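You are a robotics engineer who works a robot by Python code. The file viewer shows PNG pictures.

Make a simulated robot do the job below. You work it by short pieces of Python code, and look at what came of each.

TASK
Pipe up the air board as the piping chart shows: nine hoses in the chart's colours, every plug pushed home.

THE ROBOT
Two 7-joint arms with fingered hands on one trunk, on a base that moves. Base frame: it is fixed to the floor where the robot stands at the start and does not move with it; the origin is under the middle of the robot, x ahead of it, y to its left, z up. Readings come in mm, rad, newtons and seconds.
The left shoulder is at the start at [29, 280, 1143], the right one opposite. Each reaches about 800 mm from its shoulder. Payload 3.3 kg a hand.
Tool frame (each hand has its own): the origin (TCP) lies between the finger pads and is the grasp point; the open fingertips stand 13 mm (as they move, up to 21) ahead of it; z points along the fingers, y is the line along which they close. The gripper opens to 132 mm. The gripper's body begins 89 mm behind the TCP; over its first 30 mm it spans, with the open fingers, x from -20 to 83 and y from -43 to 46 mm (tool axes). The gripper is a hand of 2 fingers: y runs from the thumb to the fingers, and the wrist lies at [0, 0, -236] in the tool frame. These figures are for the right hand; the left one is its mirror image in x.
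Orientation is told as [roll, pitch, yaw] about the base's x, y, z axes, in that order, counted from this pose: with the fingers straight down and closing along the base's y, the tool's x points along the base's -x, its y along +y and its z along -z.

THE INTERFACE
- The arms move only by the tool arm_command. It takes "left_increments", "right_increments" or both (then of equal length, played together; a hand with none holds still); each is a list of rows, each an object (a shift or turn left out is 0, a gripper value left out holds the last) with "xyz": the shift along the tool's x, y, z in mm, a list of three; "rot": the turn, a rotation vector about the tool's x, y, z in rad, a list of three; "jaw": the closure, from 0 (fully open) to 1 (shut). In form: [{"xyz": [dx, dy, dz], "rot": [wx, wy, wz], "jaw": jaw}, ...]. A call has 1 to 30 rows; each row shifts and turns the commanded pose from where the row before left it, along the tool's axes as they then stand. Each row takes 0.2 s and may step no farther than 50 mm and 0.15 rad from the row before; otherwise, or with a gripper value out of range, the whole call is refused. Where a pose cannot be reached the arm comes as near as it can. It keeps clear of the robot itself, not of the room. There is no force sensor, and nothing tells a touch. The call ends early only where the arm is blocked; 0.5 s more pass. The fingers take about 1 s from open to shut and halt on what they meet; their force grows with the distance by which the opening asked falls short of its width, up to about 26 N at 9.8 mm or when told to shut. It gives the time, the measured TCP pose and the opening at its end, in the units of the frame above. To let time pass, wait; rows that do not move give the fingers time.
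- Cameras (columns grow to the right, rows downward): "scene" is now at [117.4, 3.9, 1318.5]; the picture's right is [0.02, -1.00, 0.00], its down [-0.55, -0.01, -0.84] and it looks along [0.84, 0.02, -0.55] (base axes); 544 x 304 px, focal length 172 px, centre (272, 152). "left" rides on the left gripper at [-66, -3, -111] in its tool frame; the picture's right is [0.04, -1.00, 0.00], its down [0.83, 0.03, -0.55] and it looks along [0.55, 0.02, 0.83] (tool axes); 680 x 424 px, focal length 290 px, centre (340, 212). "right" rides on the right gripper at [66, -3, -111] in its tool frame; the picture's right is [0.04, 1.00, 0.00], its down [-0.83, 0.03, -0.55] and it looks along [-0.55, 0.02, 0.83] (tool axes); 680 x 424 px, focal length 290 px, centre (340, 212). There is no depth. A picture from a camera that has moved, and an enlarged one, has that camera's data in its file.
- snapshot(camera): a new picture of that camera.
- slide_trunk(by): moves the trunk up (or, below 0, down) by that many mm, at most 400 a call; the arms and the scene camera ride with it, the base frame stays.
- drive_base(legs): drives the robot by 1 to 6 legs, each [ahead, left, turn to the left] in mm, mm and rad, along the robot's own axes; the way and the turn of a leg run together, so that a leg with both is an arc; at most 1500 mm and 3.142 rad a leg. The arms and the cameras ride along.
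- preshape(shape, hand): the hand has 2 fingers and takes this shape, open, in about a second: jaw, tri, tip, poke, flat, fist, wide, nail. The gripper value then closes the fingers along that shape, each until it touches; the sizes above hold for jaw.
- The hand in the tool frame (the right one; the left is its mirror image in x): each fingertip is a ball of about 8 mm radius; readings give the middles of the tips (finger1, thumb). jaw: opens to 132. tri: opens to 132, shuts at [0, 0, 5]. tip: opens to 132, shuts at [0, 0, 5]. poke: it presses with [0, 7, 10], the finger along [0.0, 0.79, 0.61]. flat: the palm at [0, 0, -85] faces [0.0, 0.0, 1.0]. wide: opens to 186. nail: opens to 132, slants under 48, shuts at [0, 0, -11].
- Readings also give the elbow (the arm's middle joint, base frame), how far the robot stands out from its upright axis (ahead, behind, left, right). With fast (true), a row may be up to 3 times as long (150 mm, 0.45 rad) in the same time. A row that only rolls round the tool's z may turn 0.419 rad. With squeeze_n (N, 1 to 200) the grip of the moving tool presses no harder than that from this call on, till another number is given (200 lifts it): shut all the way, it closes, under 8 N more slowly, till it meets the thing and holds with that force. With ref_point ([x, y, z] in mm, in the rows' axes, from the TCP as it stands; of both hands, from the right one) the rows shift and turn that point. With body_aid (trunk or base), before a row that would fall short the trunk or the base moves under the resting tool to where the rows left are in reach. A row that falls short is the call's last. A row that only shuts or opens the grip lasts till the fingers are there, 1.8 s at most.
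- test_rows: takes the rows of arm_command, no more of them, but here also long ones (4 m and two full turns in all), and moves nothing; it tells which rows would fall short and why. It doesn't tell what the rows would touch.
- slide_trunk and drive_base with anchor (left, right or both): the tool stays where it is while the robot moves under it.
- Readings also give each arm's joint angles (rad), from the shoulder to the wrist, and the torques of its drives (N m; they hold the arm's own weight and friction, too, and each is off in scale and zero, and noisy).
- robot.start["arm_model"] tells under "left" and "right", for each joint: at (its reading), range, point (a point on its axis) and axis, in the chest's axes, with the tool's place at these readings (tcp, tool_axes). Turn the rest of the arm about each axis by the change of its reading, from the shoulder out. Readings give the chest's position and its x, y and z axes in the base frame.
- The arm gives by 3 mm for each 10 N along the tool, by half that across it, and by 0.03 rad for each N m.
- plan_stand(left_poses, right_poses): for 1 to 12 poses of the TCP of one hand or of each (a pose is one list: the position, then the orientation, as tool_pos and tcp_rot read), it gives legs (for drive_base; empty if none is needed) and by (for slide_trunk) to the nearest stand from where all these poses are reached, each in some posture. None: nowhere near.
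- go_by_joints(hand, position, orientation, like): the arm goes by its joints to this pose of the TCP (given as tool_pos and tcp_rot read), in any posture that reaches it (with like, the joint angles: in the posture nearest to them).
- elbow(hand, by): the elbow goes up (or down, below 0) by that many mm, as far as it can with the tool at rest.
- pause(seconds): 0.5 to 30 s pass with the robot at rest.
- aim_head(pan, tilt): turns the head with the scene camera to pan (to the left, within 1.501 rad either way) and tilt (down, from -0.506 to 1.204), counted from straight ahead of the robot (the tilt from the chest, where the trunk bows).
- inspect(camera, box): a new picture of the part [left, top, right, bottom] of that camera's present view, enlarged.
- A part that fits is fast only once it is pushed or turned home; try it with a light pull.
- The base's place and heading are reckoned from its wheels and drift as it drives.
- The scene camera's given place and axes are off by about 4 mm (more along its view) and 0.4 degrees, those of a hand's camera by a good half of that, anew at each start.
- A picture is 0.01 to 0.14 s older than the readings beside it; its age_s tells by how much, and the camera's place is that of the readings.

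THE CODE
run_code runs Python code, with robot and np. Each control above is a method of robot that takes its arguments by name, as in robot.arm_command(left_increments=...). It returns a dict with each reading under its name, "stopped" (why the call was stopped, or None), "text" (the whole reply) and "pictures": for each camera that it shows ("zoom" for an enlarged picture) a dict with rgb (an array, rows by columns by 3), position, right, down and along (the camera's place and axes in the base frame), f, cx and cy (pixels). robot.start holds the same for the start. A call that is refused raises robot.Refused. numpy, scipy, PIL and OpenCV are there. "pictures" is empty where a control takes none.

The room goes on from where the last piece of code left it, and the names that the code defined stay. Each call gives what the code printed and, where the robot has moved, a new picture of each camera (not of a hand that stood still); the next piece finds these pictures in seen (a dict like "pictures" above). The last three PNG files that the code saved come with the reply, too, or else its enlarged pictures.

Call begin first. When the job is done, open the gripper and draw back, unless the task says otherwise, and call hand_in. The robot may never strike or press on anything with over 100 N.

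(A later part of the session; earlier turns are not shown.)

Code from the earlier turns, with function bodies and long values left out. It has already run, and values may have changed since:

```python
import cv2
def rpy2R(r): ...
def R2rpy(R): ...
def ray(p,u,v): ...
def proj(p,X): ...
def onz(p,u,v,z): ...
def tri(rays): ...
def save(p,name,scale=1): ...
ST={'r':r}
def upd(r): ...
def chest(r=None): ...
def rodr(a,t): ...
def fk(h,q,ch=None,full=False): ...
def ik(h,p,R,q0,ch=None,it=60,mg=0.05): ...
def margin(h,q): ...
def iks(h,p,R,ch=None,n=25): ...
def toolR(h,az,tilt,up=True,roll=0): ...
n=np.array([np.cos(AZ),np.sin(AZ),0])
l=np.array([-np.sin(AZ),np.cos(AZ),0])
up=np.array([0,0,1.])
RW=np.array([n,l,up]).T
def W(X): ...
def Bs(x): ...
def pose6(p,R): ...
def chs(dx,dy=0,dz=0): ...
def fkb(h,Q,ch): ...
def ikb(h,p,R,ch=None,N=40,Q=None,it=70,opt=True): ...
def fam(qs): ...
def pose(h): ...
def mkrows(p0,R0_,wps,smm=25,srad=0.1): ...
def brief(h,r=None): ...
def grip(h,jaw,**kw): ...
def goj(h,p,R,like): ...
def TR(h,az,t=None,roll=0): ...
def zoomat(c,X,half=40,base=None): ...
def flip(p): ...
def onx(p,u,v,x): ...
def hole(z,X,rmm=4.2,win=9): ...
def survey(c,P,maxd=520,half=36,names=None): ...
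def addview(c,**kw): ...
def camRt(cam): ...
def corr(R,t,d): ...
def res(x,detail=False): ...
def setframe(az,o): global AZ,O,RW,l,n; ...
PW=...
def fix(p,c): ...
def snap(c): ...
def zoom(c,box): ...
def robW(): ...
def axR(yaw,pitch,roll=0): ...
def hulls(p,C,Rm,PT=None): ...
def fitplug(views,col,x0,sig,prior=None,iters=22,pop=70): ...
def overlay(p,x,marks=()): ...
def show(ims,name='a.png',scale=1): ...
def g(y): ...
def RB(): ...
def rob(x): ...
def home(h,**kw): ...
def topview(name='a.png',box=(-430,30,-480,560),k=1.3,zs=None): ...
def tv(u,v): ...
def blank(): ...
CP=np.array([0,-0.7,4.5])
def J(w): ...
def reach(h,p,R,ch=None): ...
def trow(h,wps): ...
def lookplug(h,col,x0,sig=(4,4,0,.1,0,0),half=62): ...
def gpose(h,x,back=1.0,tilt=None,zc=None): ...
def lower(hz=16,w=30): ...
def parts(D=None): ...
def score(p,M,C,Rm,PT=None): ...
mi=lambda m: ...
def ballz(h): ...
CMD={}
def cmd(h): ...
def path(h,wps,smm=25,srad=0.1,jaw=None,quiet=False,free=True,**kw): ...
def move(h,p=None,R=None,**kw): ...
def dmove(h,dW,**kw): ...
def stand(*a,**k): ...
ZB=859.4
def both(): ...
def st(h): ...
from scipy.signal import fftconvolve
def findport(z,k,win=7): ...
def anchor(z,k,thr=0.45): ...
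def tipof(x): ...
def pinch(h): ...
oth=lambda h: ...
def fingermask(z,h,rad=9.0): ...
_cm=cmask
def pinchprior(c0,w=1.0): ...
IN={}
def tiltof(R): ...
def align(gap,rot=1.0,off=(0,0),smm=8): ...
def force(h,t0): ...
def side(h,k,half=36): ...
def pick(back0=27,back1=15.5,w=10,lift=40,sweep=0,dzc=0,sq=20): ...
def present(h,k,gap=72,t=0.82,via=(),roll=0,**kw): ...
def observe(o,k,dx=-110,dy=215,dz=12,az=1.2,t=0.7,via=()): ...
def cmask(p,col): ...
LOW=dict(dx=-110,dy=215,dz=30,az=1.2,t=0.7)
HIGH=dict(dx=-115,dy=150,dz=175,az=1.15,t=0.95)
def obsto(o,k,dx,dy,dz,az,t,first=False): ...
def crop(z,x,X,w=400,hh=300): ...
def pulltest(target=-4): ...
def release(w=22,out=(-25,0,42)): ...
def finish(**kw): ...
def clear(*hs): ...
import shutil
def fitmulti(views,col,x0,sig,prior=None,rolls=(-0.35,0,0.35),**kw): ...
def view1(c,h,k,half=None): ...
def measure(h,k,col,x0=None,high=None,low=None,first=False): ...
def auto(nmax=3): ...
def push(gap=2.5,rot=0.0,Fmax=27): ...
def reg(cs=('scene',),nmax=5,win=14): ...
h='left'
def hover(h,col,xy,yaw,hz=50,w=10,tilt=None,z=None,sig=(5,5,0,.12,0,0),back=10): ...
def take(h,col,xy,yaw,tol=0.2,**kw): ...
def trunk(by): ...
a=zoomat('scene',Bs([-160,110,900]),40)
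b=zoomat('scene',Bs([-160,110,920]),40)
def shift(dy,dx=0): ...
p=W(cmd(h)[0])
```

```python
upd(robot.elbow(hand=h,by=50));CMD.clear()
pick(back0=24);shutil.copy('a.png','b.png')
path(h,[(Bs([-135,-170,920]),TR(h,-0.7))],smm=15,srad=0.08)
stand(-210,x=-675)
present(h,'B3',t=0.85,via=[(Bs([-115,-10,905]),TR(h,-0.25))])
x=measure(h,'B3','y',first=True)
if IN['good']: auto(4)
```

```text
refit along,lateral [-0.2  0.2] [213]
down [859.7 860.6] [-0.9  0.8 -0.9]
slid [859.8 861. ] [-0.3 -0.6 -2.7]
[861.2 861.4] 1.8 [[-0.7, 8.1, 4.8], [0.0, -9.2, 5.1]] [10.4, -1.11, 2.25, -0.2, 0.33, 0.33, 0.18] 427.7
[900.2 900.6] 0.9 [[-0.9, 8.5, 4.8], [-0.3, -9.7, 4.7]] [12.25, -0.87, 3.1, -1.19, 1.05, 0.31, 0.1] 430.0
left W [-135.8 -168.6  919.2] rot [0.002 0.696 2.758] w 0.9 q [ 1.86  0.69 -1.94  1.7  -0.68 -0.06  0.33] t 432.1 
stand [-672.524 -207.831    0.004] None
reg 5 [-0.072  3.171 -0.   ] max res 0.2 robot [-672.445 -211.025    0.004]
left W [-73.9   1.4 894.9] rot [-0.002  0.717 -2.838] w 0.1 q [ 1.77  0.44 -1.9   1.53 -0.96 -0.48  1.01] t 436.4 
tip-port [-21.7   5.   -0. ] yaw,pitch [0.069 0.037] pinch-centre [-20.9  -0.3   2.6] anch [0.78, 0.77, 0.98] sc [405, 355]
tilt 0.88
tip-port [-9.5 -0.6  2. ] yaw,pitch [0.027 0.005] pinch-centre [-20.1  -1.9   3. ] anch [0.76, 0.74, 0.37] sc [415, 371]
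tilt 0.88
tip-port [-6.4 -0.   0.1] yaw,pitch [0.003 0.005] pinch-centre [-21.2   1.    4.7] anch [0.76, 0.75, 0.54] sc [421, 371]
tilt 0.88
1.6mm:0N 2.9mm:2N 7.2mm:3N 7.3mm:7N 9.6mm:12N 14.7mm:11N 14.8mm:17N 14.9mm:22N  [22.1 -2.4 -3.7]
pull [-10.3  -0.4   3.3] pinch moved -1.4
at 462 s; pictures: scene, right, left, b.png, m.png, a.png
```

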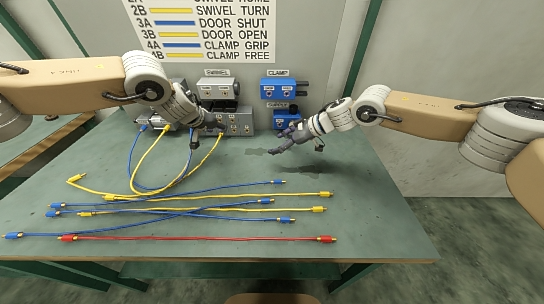

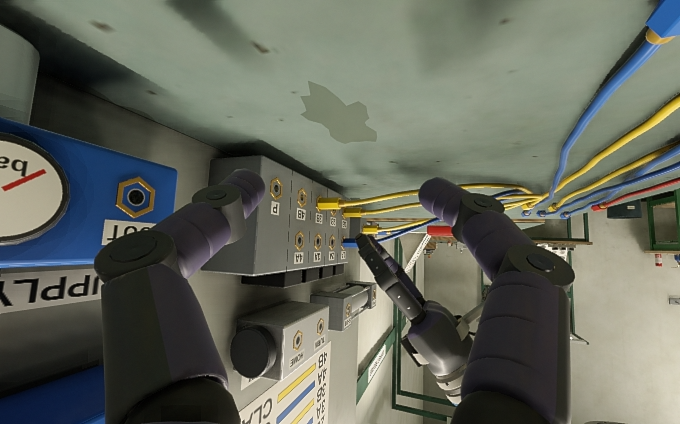

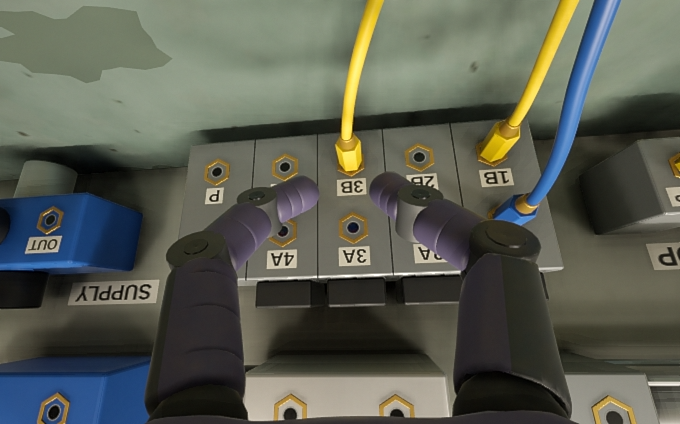

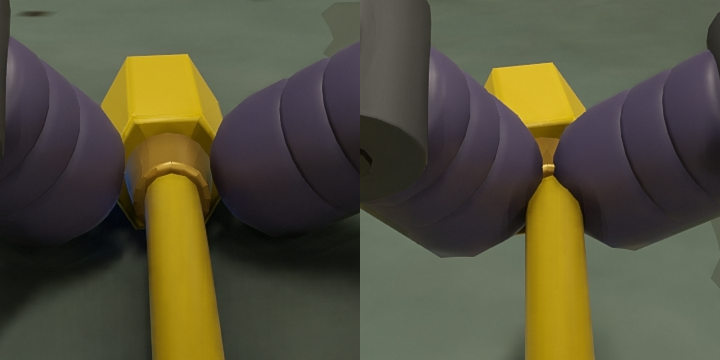

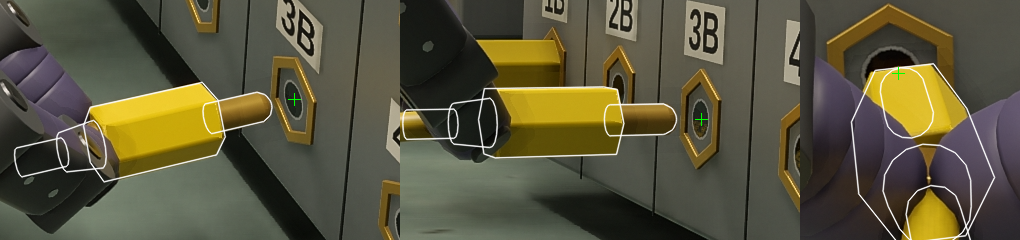

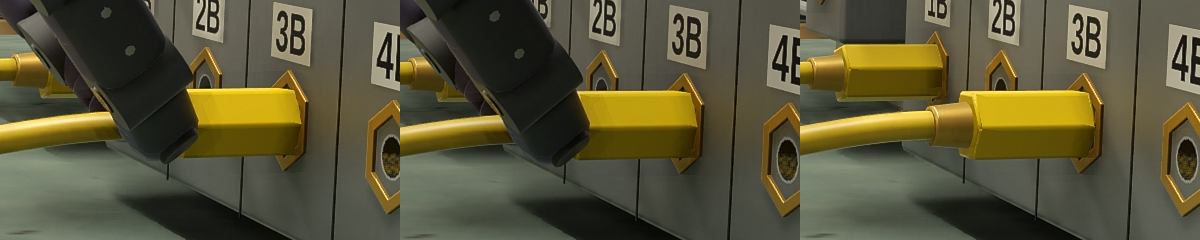

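```python
def pulltest(target=-3.5):
    h,k,T0=IN['h'],IN['k'],IN['T0'];x0=W(pinch(h))[0]
    F=force(h,T0);dmove(h,[-np.clip(F[0]/3.4,3,7),0,0],smm=3,quiet=True)
    for i in range(6):
        F=force(h,T0)
        if F[0]<target: break
        dmove(h,[-1.5,0,0],smm=2,quiet=True)
    print('pull',force(h,T0),'pinch moved',round(W(pinch(h))[0]-x0,1));ims=[flip(side(h,k))[90:330,140:540]];dmove(h,[1.5,0,0],quiet=True);return ims
clear();stand(480,x=-685);topview(box=(-450,30,-50,600),k=1.2);
```

```text
stand [-699.419  483.155    0.026] None
reg 5 [-3.44  17.543  0.003] max res 0.4 robot [-694.417  467.939    0.023]
at 472 s; pictures: scene, right, left, a.png
```

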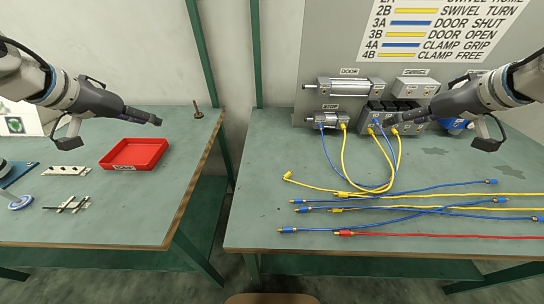

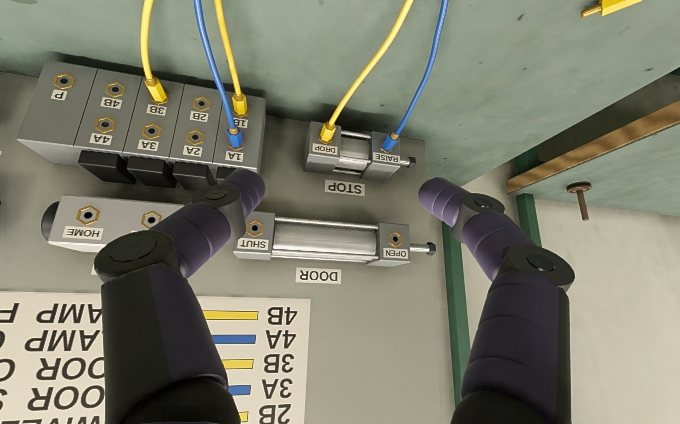

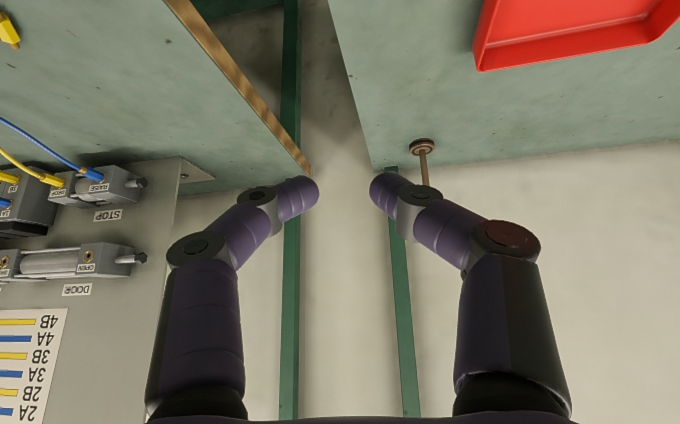

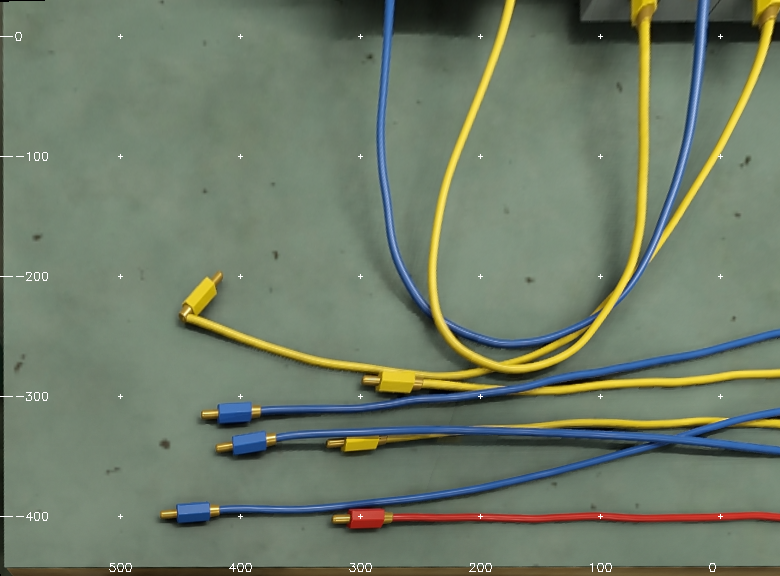

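```python
def swing(h,Jp,a0,a1,az,r0=42,r1=38,tilt=1.0):
    R=TR(h,az,tilt);P=lambda a,r_,dz=0:Bs([Jp[0]+r_*np.cos(a),Jp[1]+r_*np.sin(a),ZB+2.2+dz])-R@CP
    print(reach(h,P(a0,r0),R),reach(h,P(a1,r1),R))
    path(h,[(P(a0,r0,90),R),(P(a0,r0,14),R)],smm=30,srad=0.13,jaw=J(3),quiet=True);move(h,P(a0,r0),R,smm=6,quiet=True,free=False);print(ballz(h))
    N=int(abs(a1-a0)/0.17)+1
    path(h,[(P(a,r_),R) for a,r_ in zip(np.linspace(a0,a1,N+1)[1:],np.linspace(r0,r1,N+1)[1:])],smm=8,quiet=True,free=False)
    move(h,P(a1-0.08*np.sign(a1-a0),r1,35),R,smm=12,quiet=True)
h='right';Jp=tv(185,315)-[1,0];print(Jp)
swing(h,Jp,-1.28,0.72,1.3)
x=hover(h,'y',Jp+21*np.array([np.cos(1.15),np.sin(1.15)]),1.15,sig=(7,7,0,.3,0,0))
```

```text
[-233.5    445.833]
(0.7, array([ 1.72,  0.47, -1.86,  1.6 , -0.76,  0.16, -0.08])) (0.65, array([ 1.71,  0.25, -1.86,  1.39, -0.75,  0.19, -0.03]))
[861.8 861.6]
(0.76, array([ 1.63,  0.42, -1.8 ,  1.7 , -0.65, -0.1 ,  0.1 ]))
right W [-230.5  452.6  909.5] rot [-0.011 -0.699  1.47 ] w 10.0 q [ 1.81  0.46 -1.85  1.81 -0.66 -0.04  0.24] t 481.1 
plug [-236.446  468.556  856.7      1.309    0.       0.   ] [353]
at 481 s; pictures: scene, right, a.png
```

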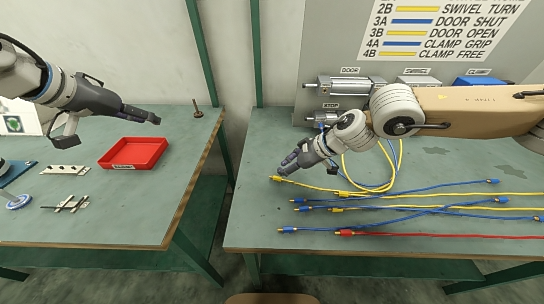

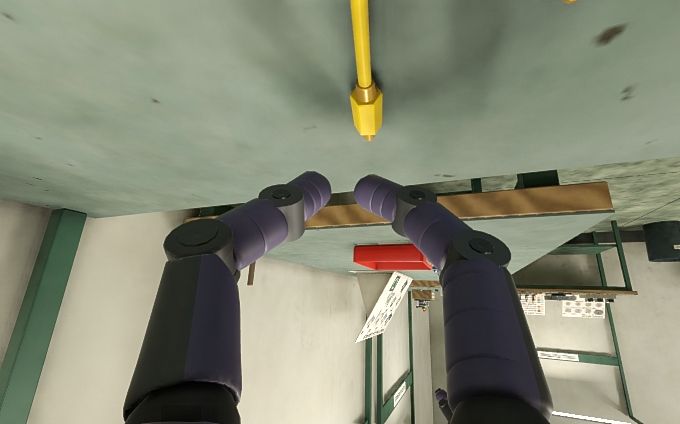

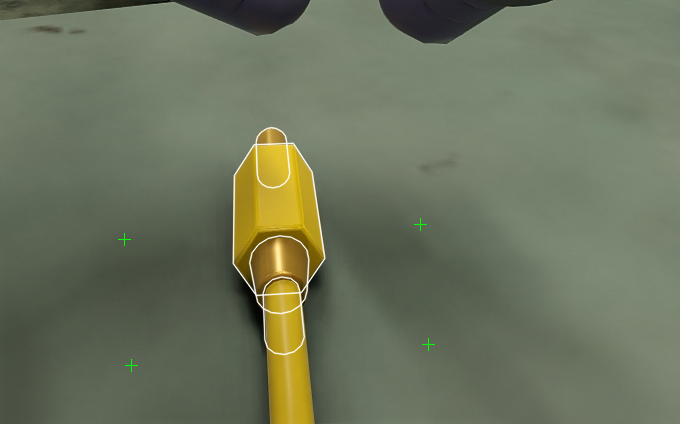

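```python
TILT=0.82
pick(back0=24);shutil.copy('a.png','b.png')
move(h,Bs([-200,370,935]),TR(h,0.5),smm=15)
trunk(100);stand(500,x=-672)
present(h,'OPEN',t=0.85,via=[(Bs([-120,325,1050]),TR(h,0.15))])
x=measure(h,'OPEN','y',first=True)
if IN['good'] and abs(x[4])<0.3: auto(4)
```

```text
refit along,lateral [-1.3  0.8] [195]
down [859.8 859.6] [-0.6 -1.2 -0.8]
slid [859.4 860.2] [ 0.4  1.3 -3.1]
[861.3 861.8] 3.5 [[-0.1, 9.1, 4.8], [0.0, -10.1, 4.1]] [12.12, -0.51, 5.04, 0.67, 0.67, 0.27, 0.11] 485.0
[901.2 900.6] 2.5 [[-0.1, 9.1, 4.8], [0.1, -8.7, 5.4]] [14.21, 0.44, 6.59, -0.25, 1.33, 0.13, 0.08] 487.3
right W [-199.4  372.1  934.8] rot [ 0.004 -0.759  0.811] w 2.7 q [ 1.91  0.52 -1.84  2.05 -0.94 -0.48  0.97] t 489.5 
trunk [-686.  470. 1243.] [0.9441, 0.3291, -0.0185] None [array([-246.,  776., 1178.]), array([-200.,  371., 1032.])]
stand [-679.49   488.325    0.021] stopped in leg 1: the robot was blocked (the scanner: something stands in the base's way); the commanded pose is now the measured one
reg 3 [0.361 0.872 0.001] max res 0.3 robot [-679.12   488.472    0.019]
right W [ -73.6  312.7 1052.9] rot [ 0.    -0.721  0.312] w 1.8 q [ 1.71  0.38 -1.57  1.44 -1.26 -0.52  0.99] t 496.6 
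!! off target by 7.3 [ 0.002  0.    -0.001] 
tip-port [-22.9   0.2   2.6] yaw,pitch [0.015 0.094] pinch-centre [-19.3   3.1   3.7] anch [0.66, 1.13, 0.99] sc [372, 305]
tilt 0.92
!! off target by 6.9 [ 0.001  0.002 -0.001] 
tip-port [-10.3  -1.8   0.2] yaw,pitch [0.023 0.06 ] pinch-centre [-18.7   2.4   4.7] anch [0.62, 1.14, 0.95] sc [353, 281]
tilt 0.97
tip-port [-6.5 -1.8 -0.7] yaw,pitch [-0.032  0.005] pinch-centre [-18.9   4.9   6.2] anch [0.58, 1.12, 0.89] sc [317, 241]
tilt 0.97
1.8mm:0N 3.6mm:3N 7.1mm:5N 8.3mm:9N 10.7mm:15N 15.1mm:9N 15.3mm:16N 15.6mm:17N 15.7mm:21N  [21.   2.8  0.9]
pull [-6.   2.9  0.2] pinch moved -2.1
at 524 s; pictures: scene, right, left, b.png, m.png, a.png
```

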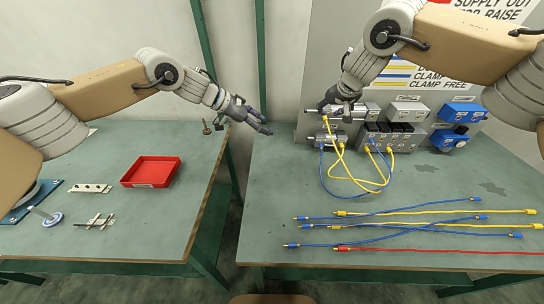

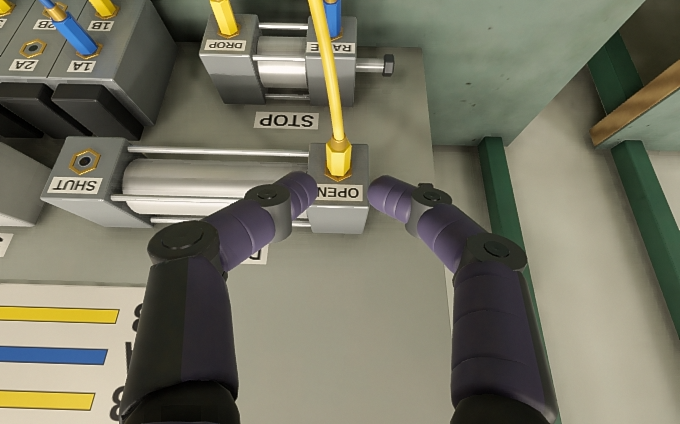

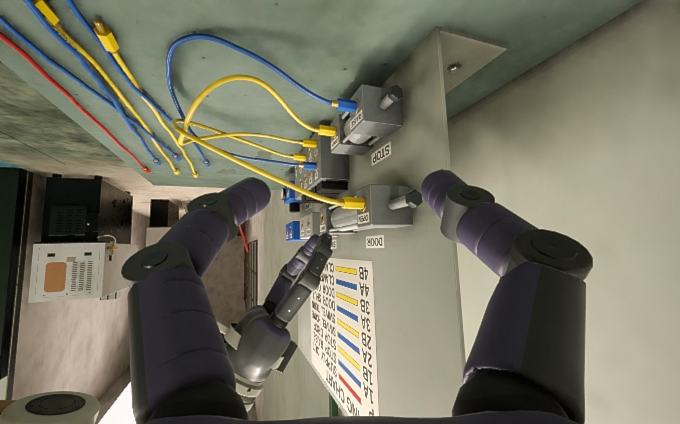

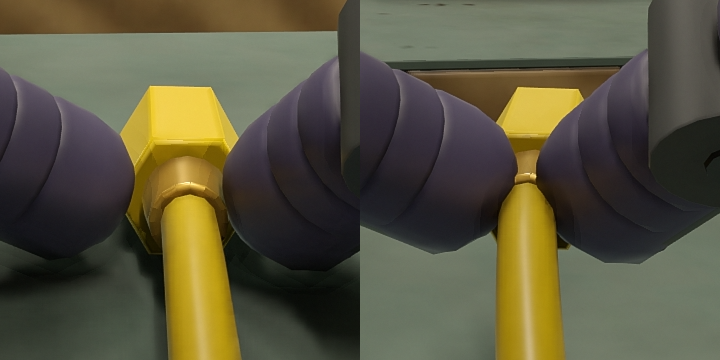

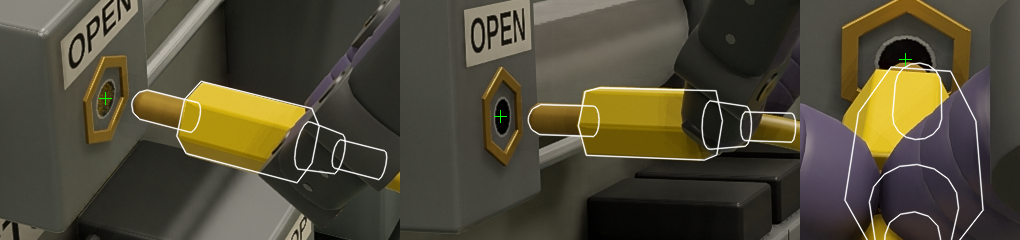

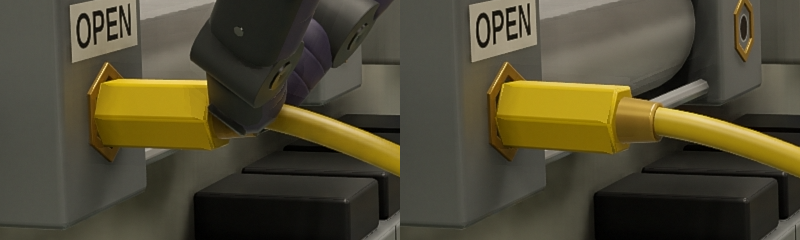

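```python
for k_ in ('right','left'):
    p=W(cmd(k_)[0]);move(k_,Bs([-200,p[1],max(p[2]+50,1150)]),smm=30,quiet=True)
def home(h,**kw):
    s=1 if h=='left' else -1;p,R=pose(h);zc=ST['r']['chest position'][2]-1143;t=rob([420,s*320,1110+zc]);wps=[]
    if p[2]<1000: wps.append((np.r_[p[:2],1000],R))
    return path(h,wps+[(t,TR(h,-s*0.2,0.8))],smm=35,srad=0.13,**kw)
def clear(*hs):
    for h_ in hs or ('left','right'):
        p=W(cmd(h_)[0])
        if p[0]>-200 or p[2]<1050: move(h_,Bs([min(p[0]-50,-150),p[1],max(p[2]+70,1050)]),smm=30,quiet=True)
        home(h_,quiet=True)
home('left',quiet=True);home('right',quiet=True);shift(0,-20);trunk(-100)
stand(0,x=-692);topview(box=(-450,30,-480,500),k=1.3);
```

```text
trunk [-689.  488. 1143.] [0.9432, 0.3291, -0.0445] None [array([-288.,  817., 1109.]), array([-274.,  175., 1110.])]
stand [-702.212   -3.447   -0.016] None
reg 5 [ -1.387 -13.084   0.   ] max res 0.2 robot [-700.825    9.646   -0.016]
at 538 s; pictures: scene, right, left, a.png
```

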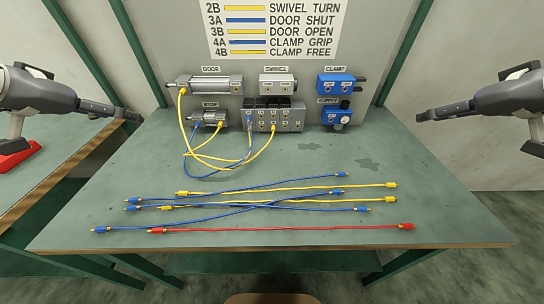

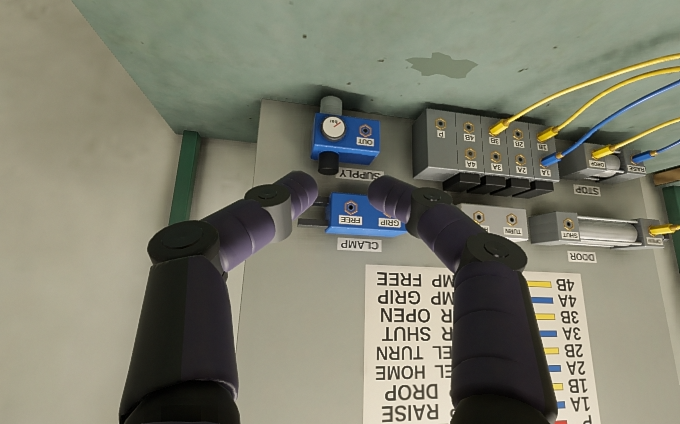

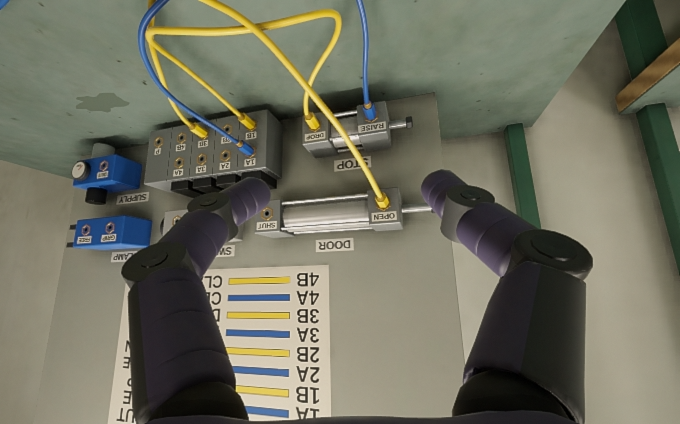

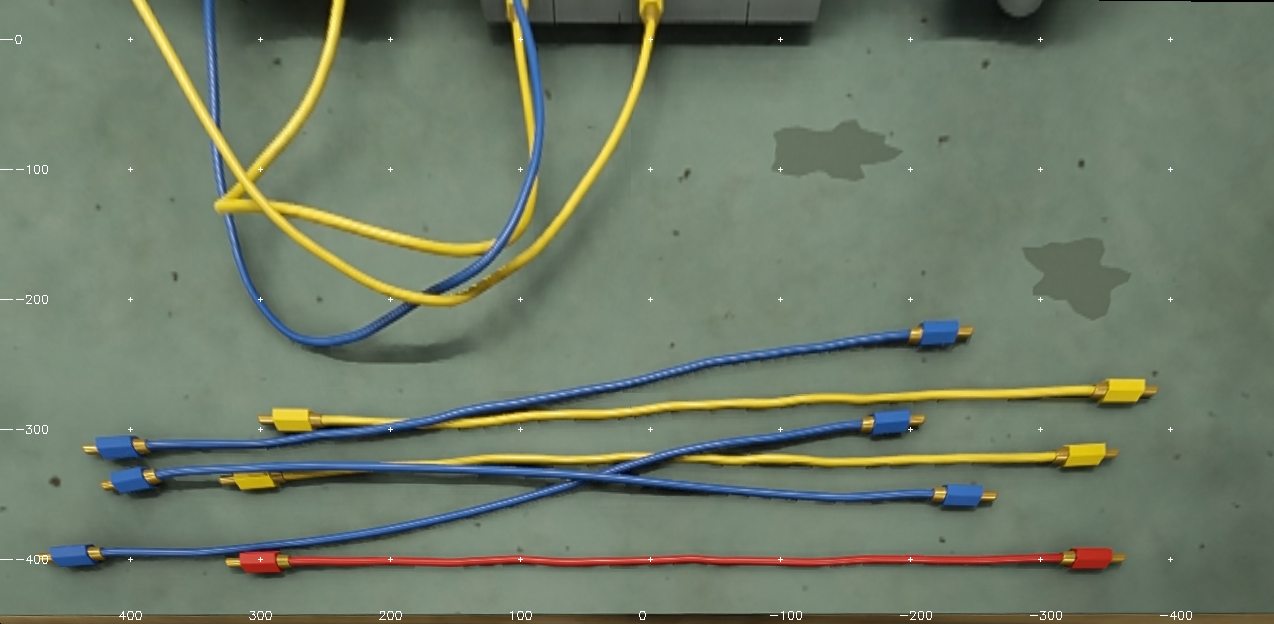

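```python
h='left';B3R=tv(938,333)-[2,-2]
stand(-330,x=-690)
if take(h,'b',B3R,-1.5,back0=24):
    shutil.copy('a.png','b.png')
    path(h,[(Bs([-170,-150,945]),TR(h,-0.7))],smm=15,srad=0.08)
    stand(-210,x=-678)
    present(h,'A3',t=0.82,via=[(Bs([-115,-15,950]),TR(h,-0.2))])
    x=measure(h,'A3','b',first=True)
    if IN['good'] and abs(x[4])<0.33: auto(4)
```

```text
stand [-688.789 -344.998   -0.007] None
reg 5 [ 3.008 -8.681  0.   ] max res 0.3 robot [-691.92  -336.063   -0.007]
(0.75, array([ 1.62,  0.68, -1.82,  1.54, -0.67,  0.43, -0.49]))
left W [-228.4 -208.1  909.4] rot [0.002 0.746 1.957] w 8.4 q [ 1.76  0.72 -1.82  1.62 -0.73  0.48 -0.4 ] t 543.8 
plug [-226.28  -218.398  856.7     -1.514    0.       0.   ] [386]
refit along,lateral [ 2.3 -1.8] [223]
down [861.7 861.7] [-0.3  1.2  0.8]
slid [861.1 861.1] [-0.   0.4  0.1]
lower [860.5 860.9] [-0.1  0.4 -1.3]
[860.3 860.3] 3.0 [[0.6, 10.1, 4.9], [0.0, -10.3, 4.4]] [9.29, -0.38, 2.83, 0.89, 0.39, 0.23, 0.07] 548.2
[899.3 898.6] 1.6 [[-0.4, 8.0, 4.5], [-0.5, -8.1, 5.5]] [10.05, -0.7, 3.48, -0.33, 1.08, 0.38, 0.14] 550.7
left W [-169.9 -149.1  945.6] rot [0.005 0.753 2.76 ] w 1.6 q [ 1.81  0.87 -1.71  1.91 -0.82 -0.13  0.33] t 553.3 
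stand [-673.969 -198.745   -0.004] None
reg 5 [1.04  2.564 0.   ] max res 0.3 robot [-675.041 -201.201   -0.004]
left W [-73.4   1.9 942.5] rot [-0.003  0.748 -2.831] w 1.1 q [ 1.84  0.45 -1.75  1.57 -1.13 -0.47  1.05] t 557.8 
tip-port [-21.3   6.1   1.5] yaw,pitch [0.076 0.04 ] pinch-centre [-21.   -2.    0.7] anch [0.77, 0.91, 0.96] sc [388, 394]
tilt 0.85
tip-port [-11.1   0.4  -1. ] yaw,pitch [ 0.035 -0.022] pinch-centre [-22.2  -0.9   2.1] anch [0.78, 0.89, 0.82] sc [382, 410]
tilt 0.85
MISSED the bore
-0.1mm:4N -0.4mm:10N  [ 9.5 -1.  -0.8]
at 572 s; pictures: scene, right, left, b.png, m.png, a.png
```

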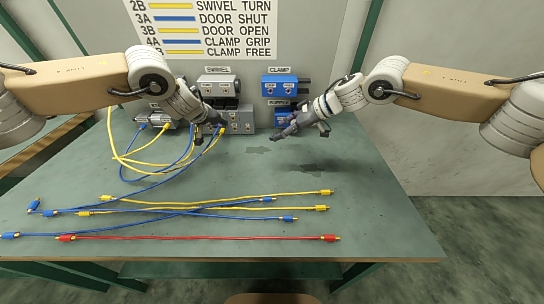

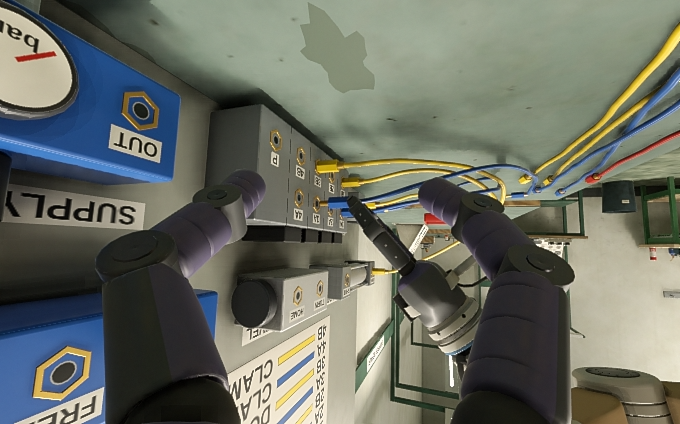

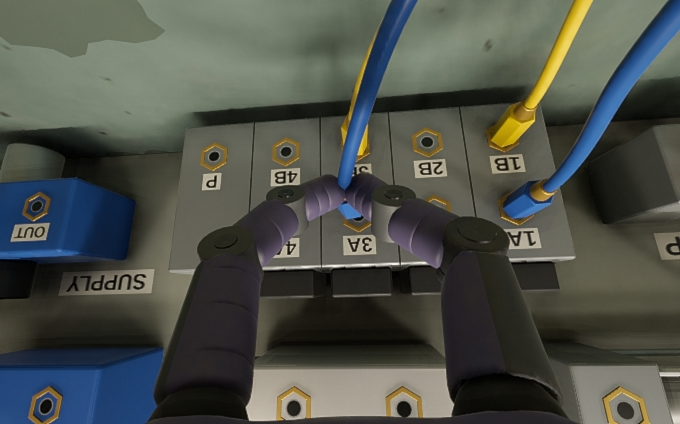

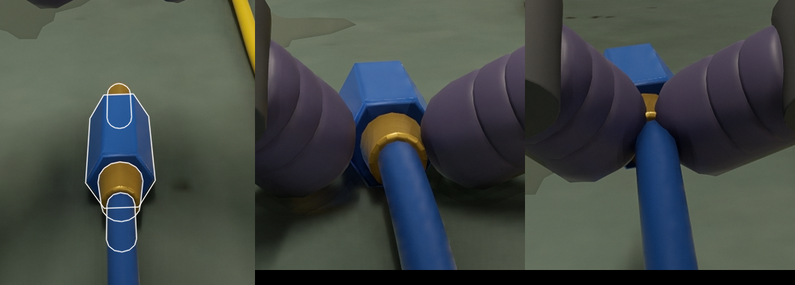

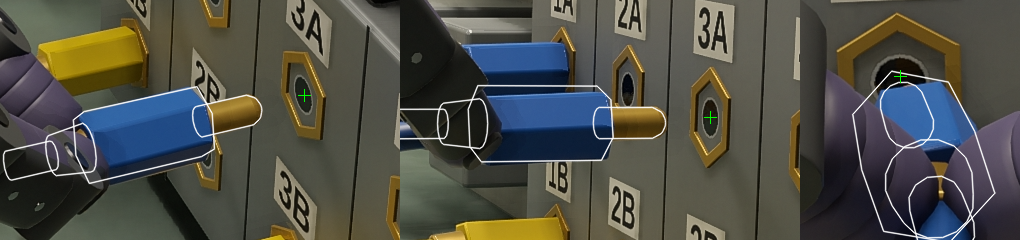

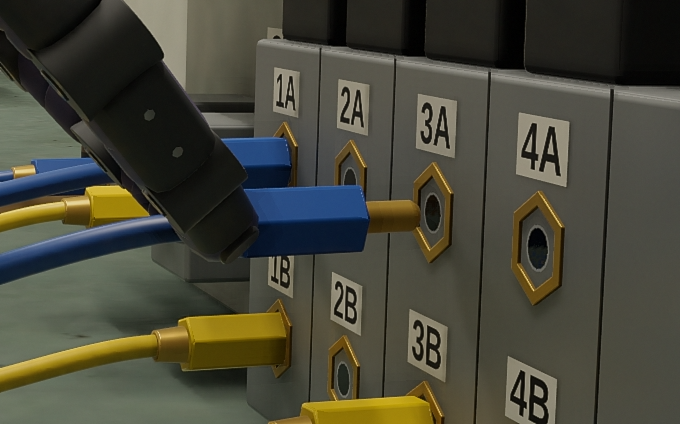

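```python
dmove(h,[-3,0,0],quiet=True)
x=measure(h,'A3','b',low=dict(dz=68))
```

```text
!! off target by 6.0 [ 0.005  0.002 -0.   ] 
tip-port [-8.5 -2.3  0.2] yaw,pitch [0.024 0.018] pinch-centre [-20.5  -1.9   2.8] anch [0.8, 0.77, 0.62] sc [398, 388]
at 576 s; pictures: scene, right, left, m.png
```

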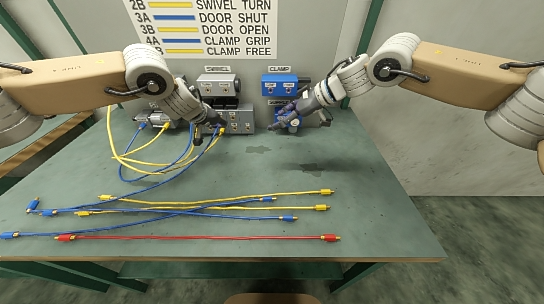

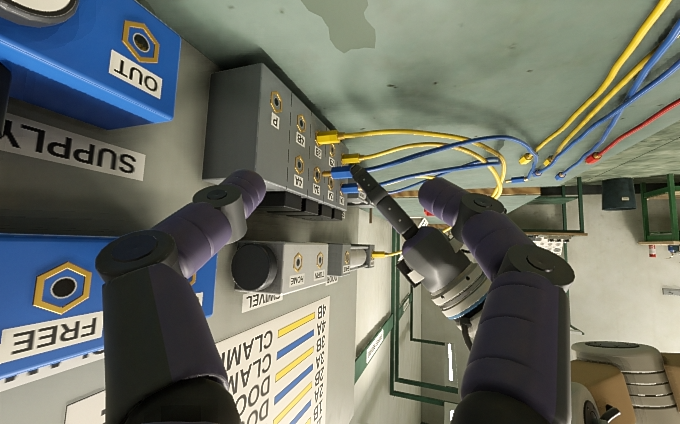

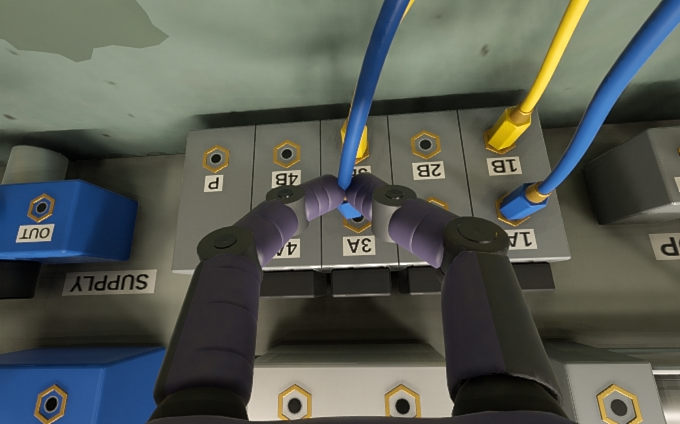

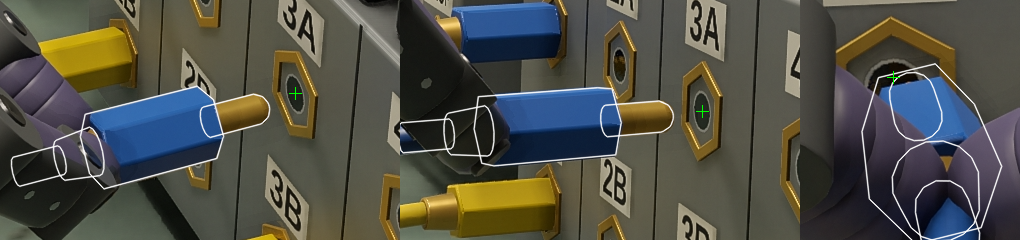

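```python
def auto(nmax=4):
    h,k,col=IN['h'],IN['k'],IN['col']
    for i in range(nmax):
        x=IN['x'];big=np.abs(x[3:5]).max()>0.06 or np.abs((tipof(x)-PW[k])[1:]).max()>3
        x1=align(9 if big else 6,rot=0.75 if np.abs(x[3:5]).max()>0.03 else 0);x=measure(h,k,col,x1);e=tipof(x)-PW[k]
        if not IN['good']: print('fit doubtful');return
        if np.abs(e[1:]).max()<1.5 and np.abs(x[3:5]).max()<0.045 and e[0]>-9: return finish()
    print('not settled')
auto()
```

```text
tilt 0.85
!! off target by 6.3 [ 0.004 -0.003 -0.001] 
tip-port [-5.8 -2.   0.7] yaw,pitch [0.004 0.023] pinch-centre [-20.    0.2   2.5] anch [0.79, 0.77, 0.53] sc [407, 395]
tilt 0.85
tip-port [-5.2  3.8 -1.4] yaw,pitch [0.021 0.006] pinch-centre [-21.1  -3.3   2.7] anch [0.77, 0.73, 0.65] sc [376, 385]
tilt 0.85
tip-port [-10.1  -2.7   0.8] yaw,pitch [0.018 0.007] pinch-centre [-19.8  -0.    3. ] anch [0.77, 0.78, 0.57] sc [418, 400]
tilt 0.85
tip-port [-4.4  2.5 -1. ] yaw,pitch [0.014 0.002] pinch-centre [-21.6  -3.1   3.1] anch [0.78, 0.76, 0.58] sc [379, 385]
not settled
at 589 s; pictures: scene, right, left, m.png
```

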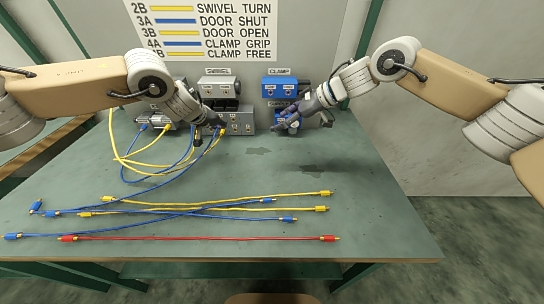

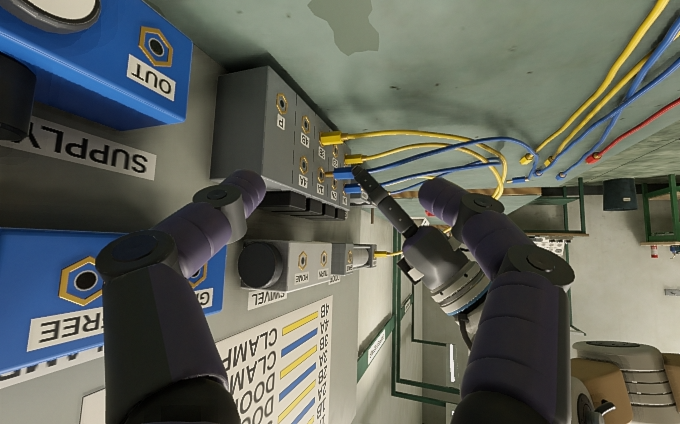

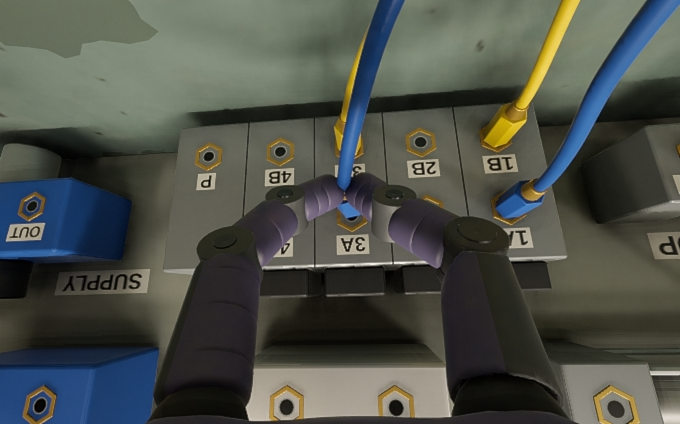

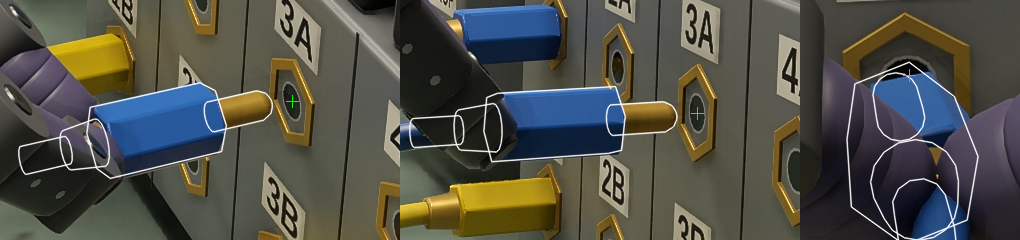

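```python
for i in range(2):
    x=measure(h,'A3','b',IN['x']);print([z['an'][0] for z in IN['views']],W(pinch(h)))
vs=IN['views']
for i in range(2):
    xx,s_=fitplug(vs[:2],'b',x+np.r_[0,1.5*(2*i-1),-0.5*(2*i-1),0,0,0],[1,1,1,.03,.03,.15]);print(xx,tipof(xx)-PW['A3'],s_)
print([ (W(z['position'])-PW['A3']).round() for z in vs])
show([overlay(z,x,[Bs(PW['A3'])])[60:360,120:600] for z in vs[:2]]+[overlay(vs[2],x,[Bs(PW['A3'])])[60:360,200:500]])
```

```text
tip-port [-4.6  2.6 -1.5] yaw,pitch [ 0.021 -0.009] pinch-centre [-22.3  -2.4   4.4] anch [0.76, 0.75, 0.63] sc [394, 393]
[array([1.3, 0.8, 2. ]), array([ 1.2, -0.7, -0.6]), array([-0.2, -1.3, -0.5])] [-55.042  -0.334 940.545]
tip-port [-4.3  3.  -1.9] yaw,pitch [ 0.007 -0.009] pinch-centre [-22.6  -3.1   4.8] anch [0.78, 0.76, 0.66] sc [397, 398]
[array([1.7, 0.1, 1.4]), array([ 1.2, -0.6, -0.1]), array([-0.2, -1.3, -0.5])] [-55.042  -0.334 940.545]
[-32.442   2.825 935.708   0.002  -0.006  -0.346] [-4.293  2.892 -1.86 ] [395, 397]
[-32.426   2.845 935.724   0.006  -0.009  -0.349] [-4.278  3.008 -1.931] [402, 403]
[array([-165., -283.,  221.]), array([-152., -334.,   88.]), array([-181.,    8.,   46.])]
at 597 s; pictures: scene, right, m.png, a.png
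```

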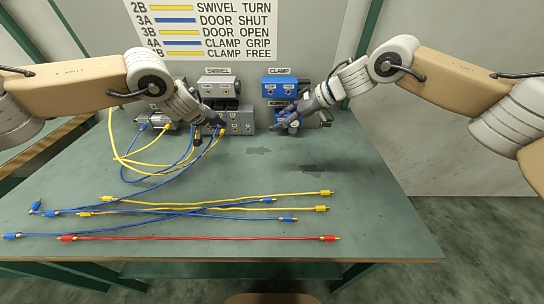

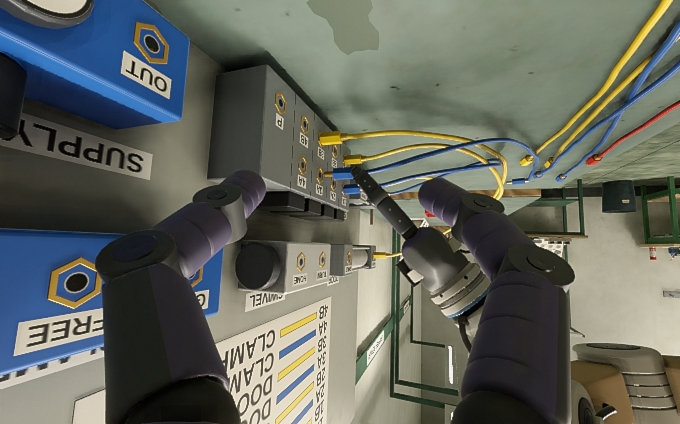

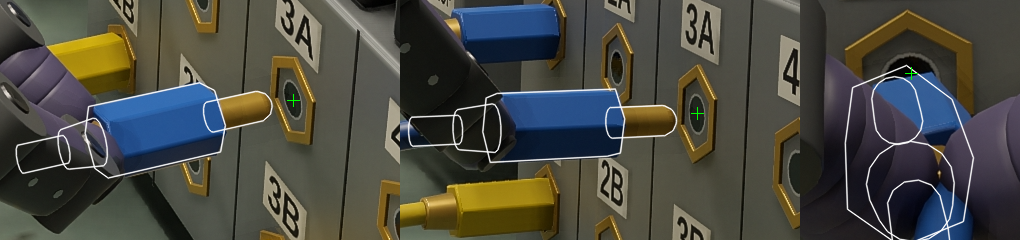

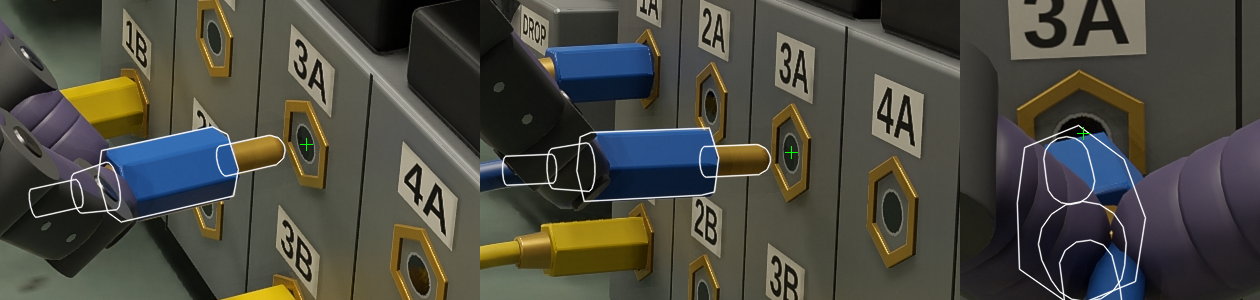

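```python
def findport_m(z,k,V,win=4):
    X=Bs(PW[k]);H,Wd=z['rgb'].shape[:2];s=z['f']/((X-z['position'])@z['along']);u,v=proj(z,X);w=int(12*s)+2
    def poly(r_,N,ph,dx=0):
        t=ph+np.arange(N)*2*np.pi/N;uv=proj(z,X+np.outer(r_*np.cos(t),l)+np.outer(r_*np.sin(t),up)+n*dx)-[int(u),int(v)]+w-0.5
        m=np.zeros((2*w+1,2*w+1),np.uint8);cv2.fillConvexPoly(m,np.round(uv*16).astype(np.int32),255,cv2.LINE_AA,4);return m/255.
    o2,o,i=poly(11.3,6,np.pi/2),poly(9.8,6,np.pi/2,-0.5),poly(7.2,6,np.pi/2,-0.5);e=poly(5.6,24,0)
    im=cv2.GaussianBlur(z['rgb'],(0,0),0.8).astype(np.float32);R,G,B=im[...,0],im[...,1],im[...,2];S=R+G+B+12
    br=np.clip(((R-B)/S-0.12)/0.12,0,1)*(G/(R+1)>0.5);cv_=lambda f,m:fftconvolve(f,m[::-1,::-1],'same')
    mm=lambda m:cv_(br*V,m)/(cv_(V,m)+0.03*m.sum())
    cc=mm(o-i)-0.5*mm(o2-o)-0.5*mm(np.clip(i-e,0,1));yy,xx=np.mgrid[:H,:Wd];cc[np.hypot(xx-u,yy-v)>win*s]=-9
    j,i_=np.unravel_index(np.argmax(cc),cc.shape);return np.array([i_+u-int(u),j+v-int(v)]),float(cc[j,i_])
def ownview(h,k,col,x0):
    base=snap(h);z=zoomat(h,(pinch(h)+25*n+Bs(PW[k]))/2,52,base);fingermask(z,h,9.5);occ=z['unk'].astype(np.uint8)
    body=(_cm(z,col)[0]>0.5) if col!='y' else (cmask({'rgb':z['rgb']},col)[0]>0.3)
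    near=np.zeros_like(occ)
    for h_ in hulls(z,Bs(x0[:3]),axR(*x0[3:]))[:2]: cv2.fillConvexPoly(near,h_,1,cv2.LINE_8,4)
    occ|=near;occ|=(body&(cv2.dilate(near,np.ones((41,41),np.uint8))>0)).astype(np.uint8)
    V=1-cv2.dilate(occ,np.ones((7,7),np.uint8)).astype(np.float32);uv,q=findport_m(z,k,V)
    o,d=ray(z,*uv);X=Bs(PW[k]);sh=(X-o)-d*((X-o)@d);z['sh']=sh if q>0.45 else None
    if q>0.45: z['position']=z['position']+sh
    z['an']=((sh@RW).round(1),round(q,2));fingermask(z,h);z['wt']=4 if q>0.45 else 1.5;return z
_score=score
def score(p,M,C,Rm,PT=None): return _score(p,M,C,Rm,PT)*p.get('wt',1)
def pinchprior(c0,w=1.0):
    def f(x):
        ax=RW.T@axR(*x[3:])[:,0];d=c0-(x[:3]-21*ax);return w*(6*d[1]**2+max(0,abs(d[0])-3)**2+max(0,abs(d[2]-3)-3)**2)
    return f
def measure(h,k,col,x0=None,high=None,low=None,first=False):
    o=oth(h);c0=W(pinch(h));vs=[]
    if x0 is None: IN['hl']=(high or {},low or {})
    high=high or IN.get('hl',({},{}))[0];low=low or IN.get('hl',({},{}))[1]
    obsto(o,k,**{**HIGH,**high},first=first);vs.append(view1(o,h,k))
    obsto(o,k,**{**LOW,**low});vs.append(view1(o,h,k))
    if x0 is None: x0=[c0[0]+20,c0[1],c0[2]-4.5,0,-0.03,0];sig=[2,2,2.5,.1,.08,.15]
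    else: sig=[1.2,1.3,1.3,.05,.05,.15]
    xa,_=fitplug(vs,col,x0,sig,pinchprior(c0,0.5),iters=16,pop=60)
    vs.append(ownview(h,k,col,xa))
    if vs[2]['sh'] is not None: c0=c0+vs[2]['sh']@RW
    x=fitmulti(vs,col,xa,[.8,1.2,.8,.04,.03,.15],pinchprior(c0,1),rolls=(-0.35,0,0.35),iters=14,pop=54)
    IN.update(h=h,k=k,col=col,x=x,views=vs);print('tip-port',(tipof(x)-PW[k]).round(1),'(side only',(tipof(xa)-PW[k])[1:].round(1),') yaw,pitch,roll',x[3:],'pinch-centre',(c0-x[:3]).round(1),'anch',[z['an'][1] for z in vs],vs[2]['an'][0],'sc',IN['scores'])
    IN['good']=all(z['sh'] is not None for z in vs[:2]) and min(IN['scores'][:2])>190
    show([crop(vs[0],x,Bs(PW[k]),400,240),crop(vs[1],x,Bs(PW[k]),400,240),crop(vs[2],x,Bs(PW[k]),260,240)],'m.png');return x
x=measure(h,'A3','b',IN['x'])
```

```text
tip-port [-5.2  2.8 -1.7] (side only [ 3.8 -2.3] ) yaw,pitch,roll [ 0.059 -0.018 -0.187] pinch-centre [-21.9  -2.6   4. ] anch [0.78, 0.76, 0.65] [-0.1 -1.1 -0.3] sc [371, 379, 335]
at 600 s; pictures: scene, right, m.png
```

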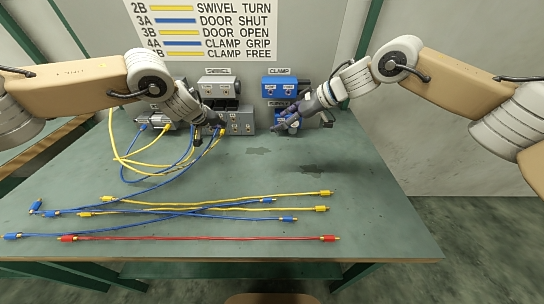

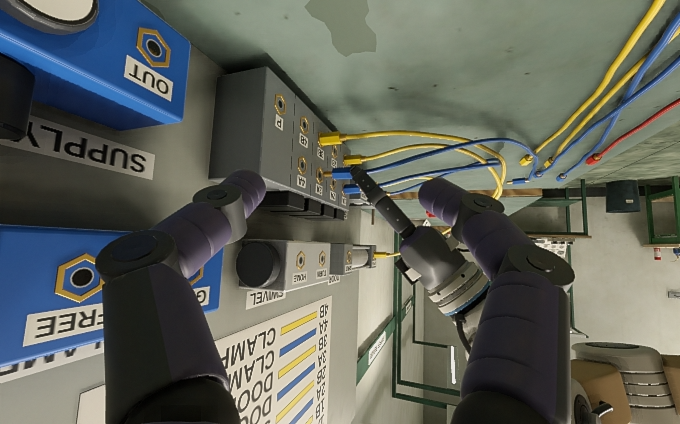

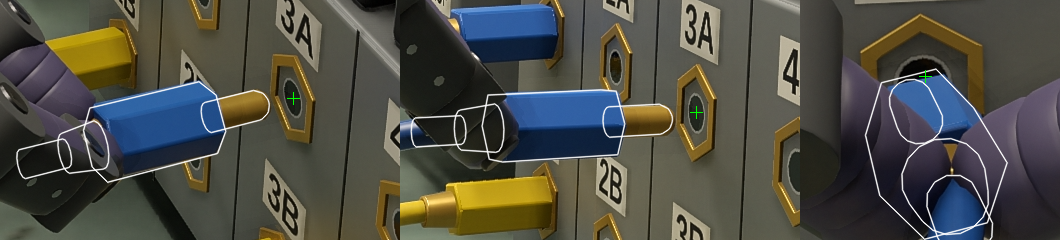

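```python
vs=IN['views'];c0=W(pinch(h))+vs[2]['sh']@RW;ims=[]
for wt in (10,25):
    vs[2]['wt']=wt
    xx=fitmulti(vs,'b',x,[.8,1.2,.8,.04,.03,.15],pinchprior(c0,1),rolls=(-0.35,0,0.35),iters=14,pop=54);print(wt,(tipof(xx)-PW['A3']).round(1),xx[3:],(c0-xx[:3]).round(1),IN['scores'])
    ims.append(cv2.resize(crop(vs[2],xx,Bs(PW['A3']),200,200),None,fx=2,fy=2,interpolation=cv2.INTER_CUBIC))
M=cmask(vs[2],'b');zz=dict(vs[2]);zz['rgb']=mi(M[0])[::-1,::-1].copy()
ims.append(cv2.resize(crop(zz,xx,Bs(PW['A3']),200,200),None,fx=2,fy=2))
show(ims)
```

```text
10 [-5.8  1.9 -0.2] [0.021 0.096 0.914] [-19.7  -3.8   4.6] [300, 286, 1137]
25 [-6.4  1.7  0.3] [ 0.012  0.121 -0.146] [-19.2  -3.9   4.9] [284, 258, 2947]
at 600 s; pictures: a.png
```

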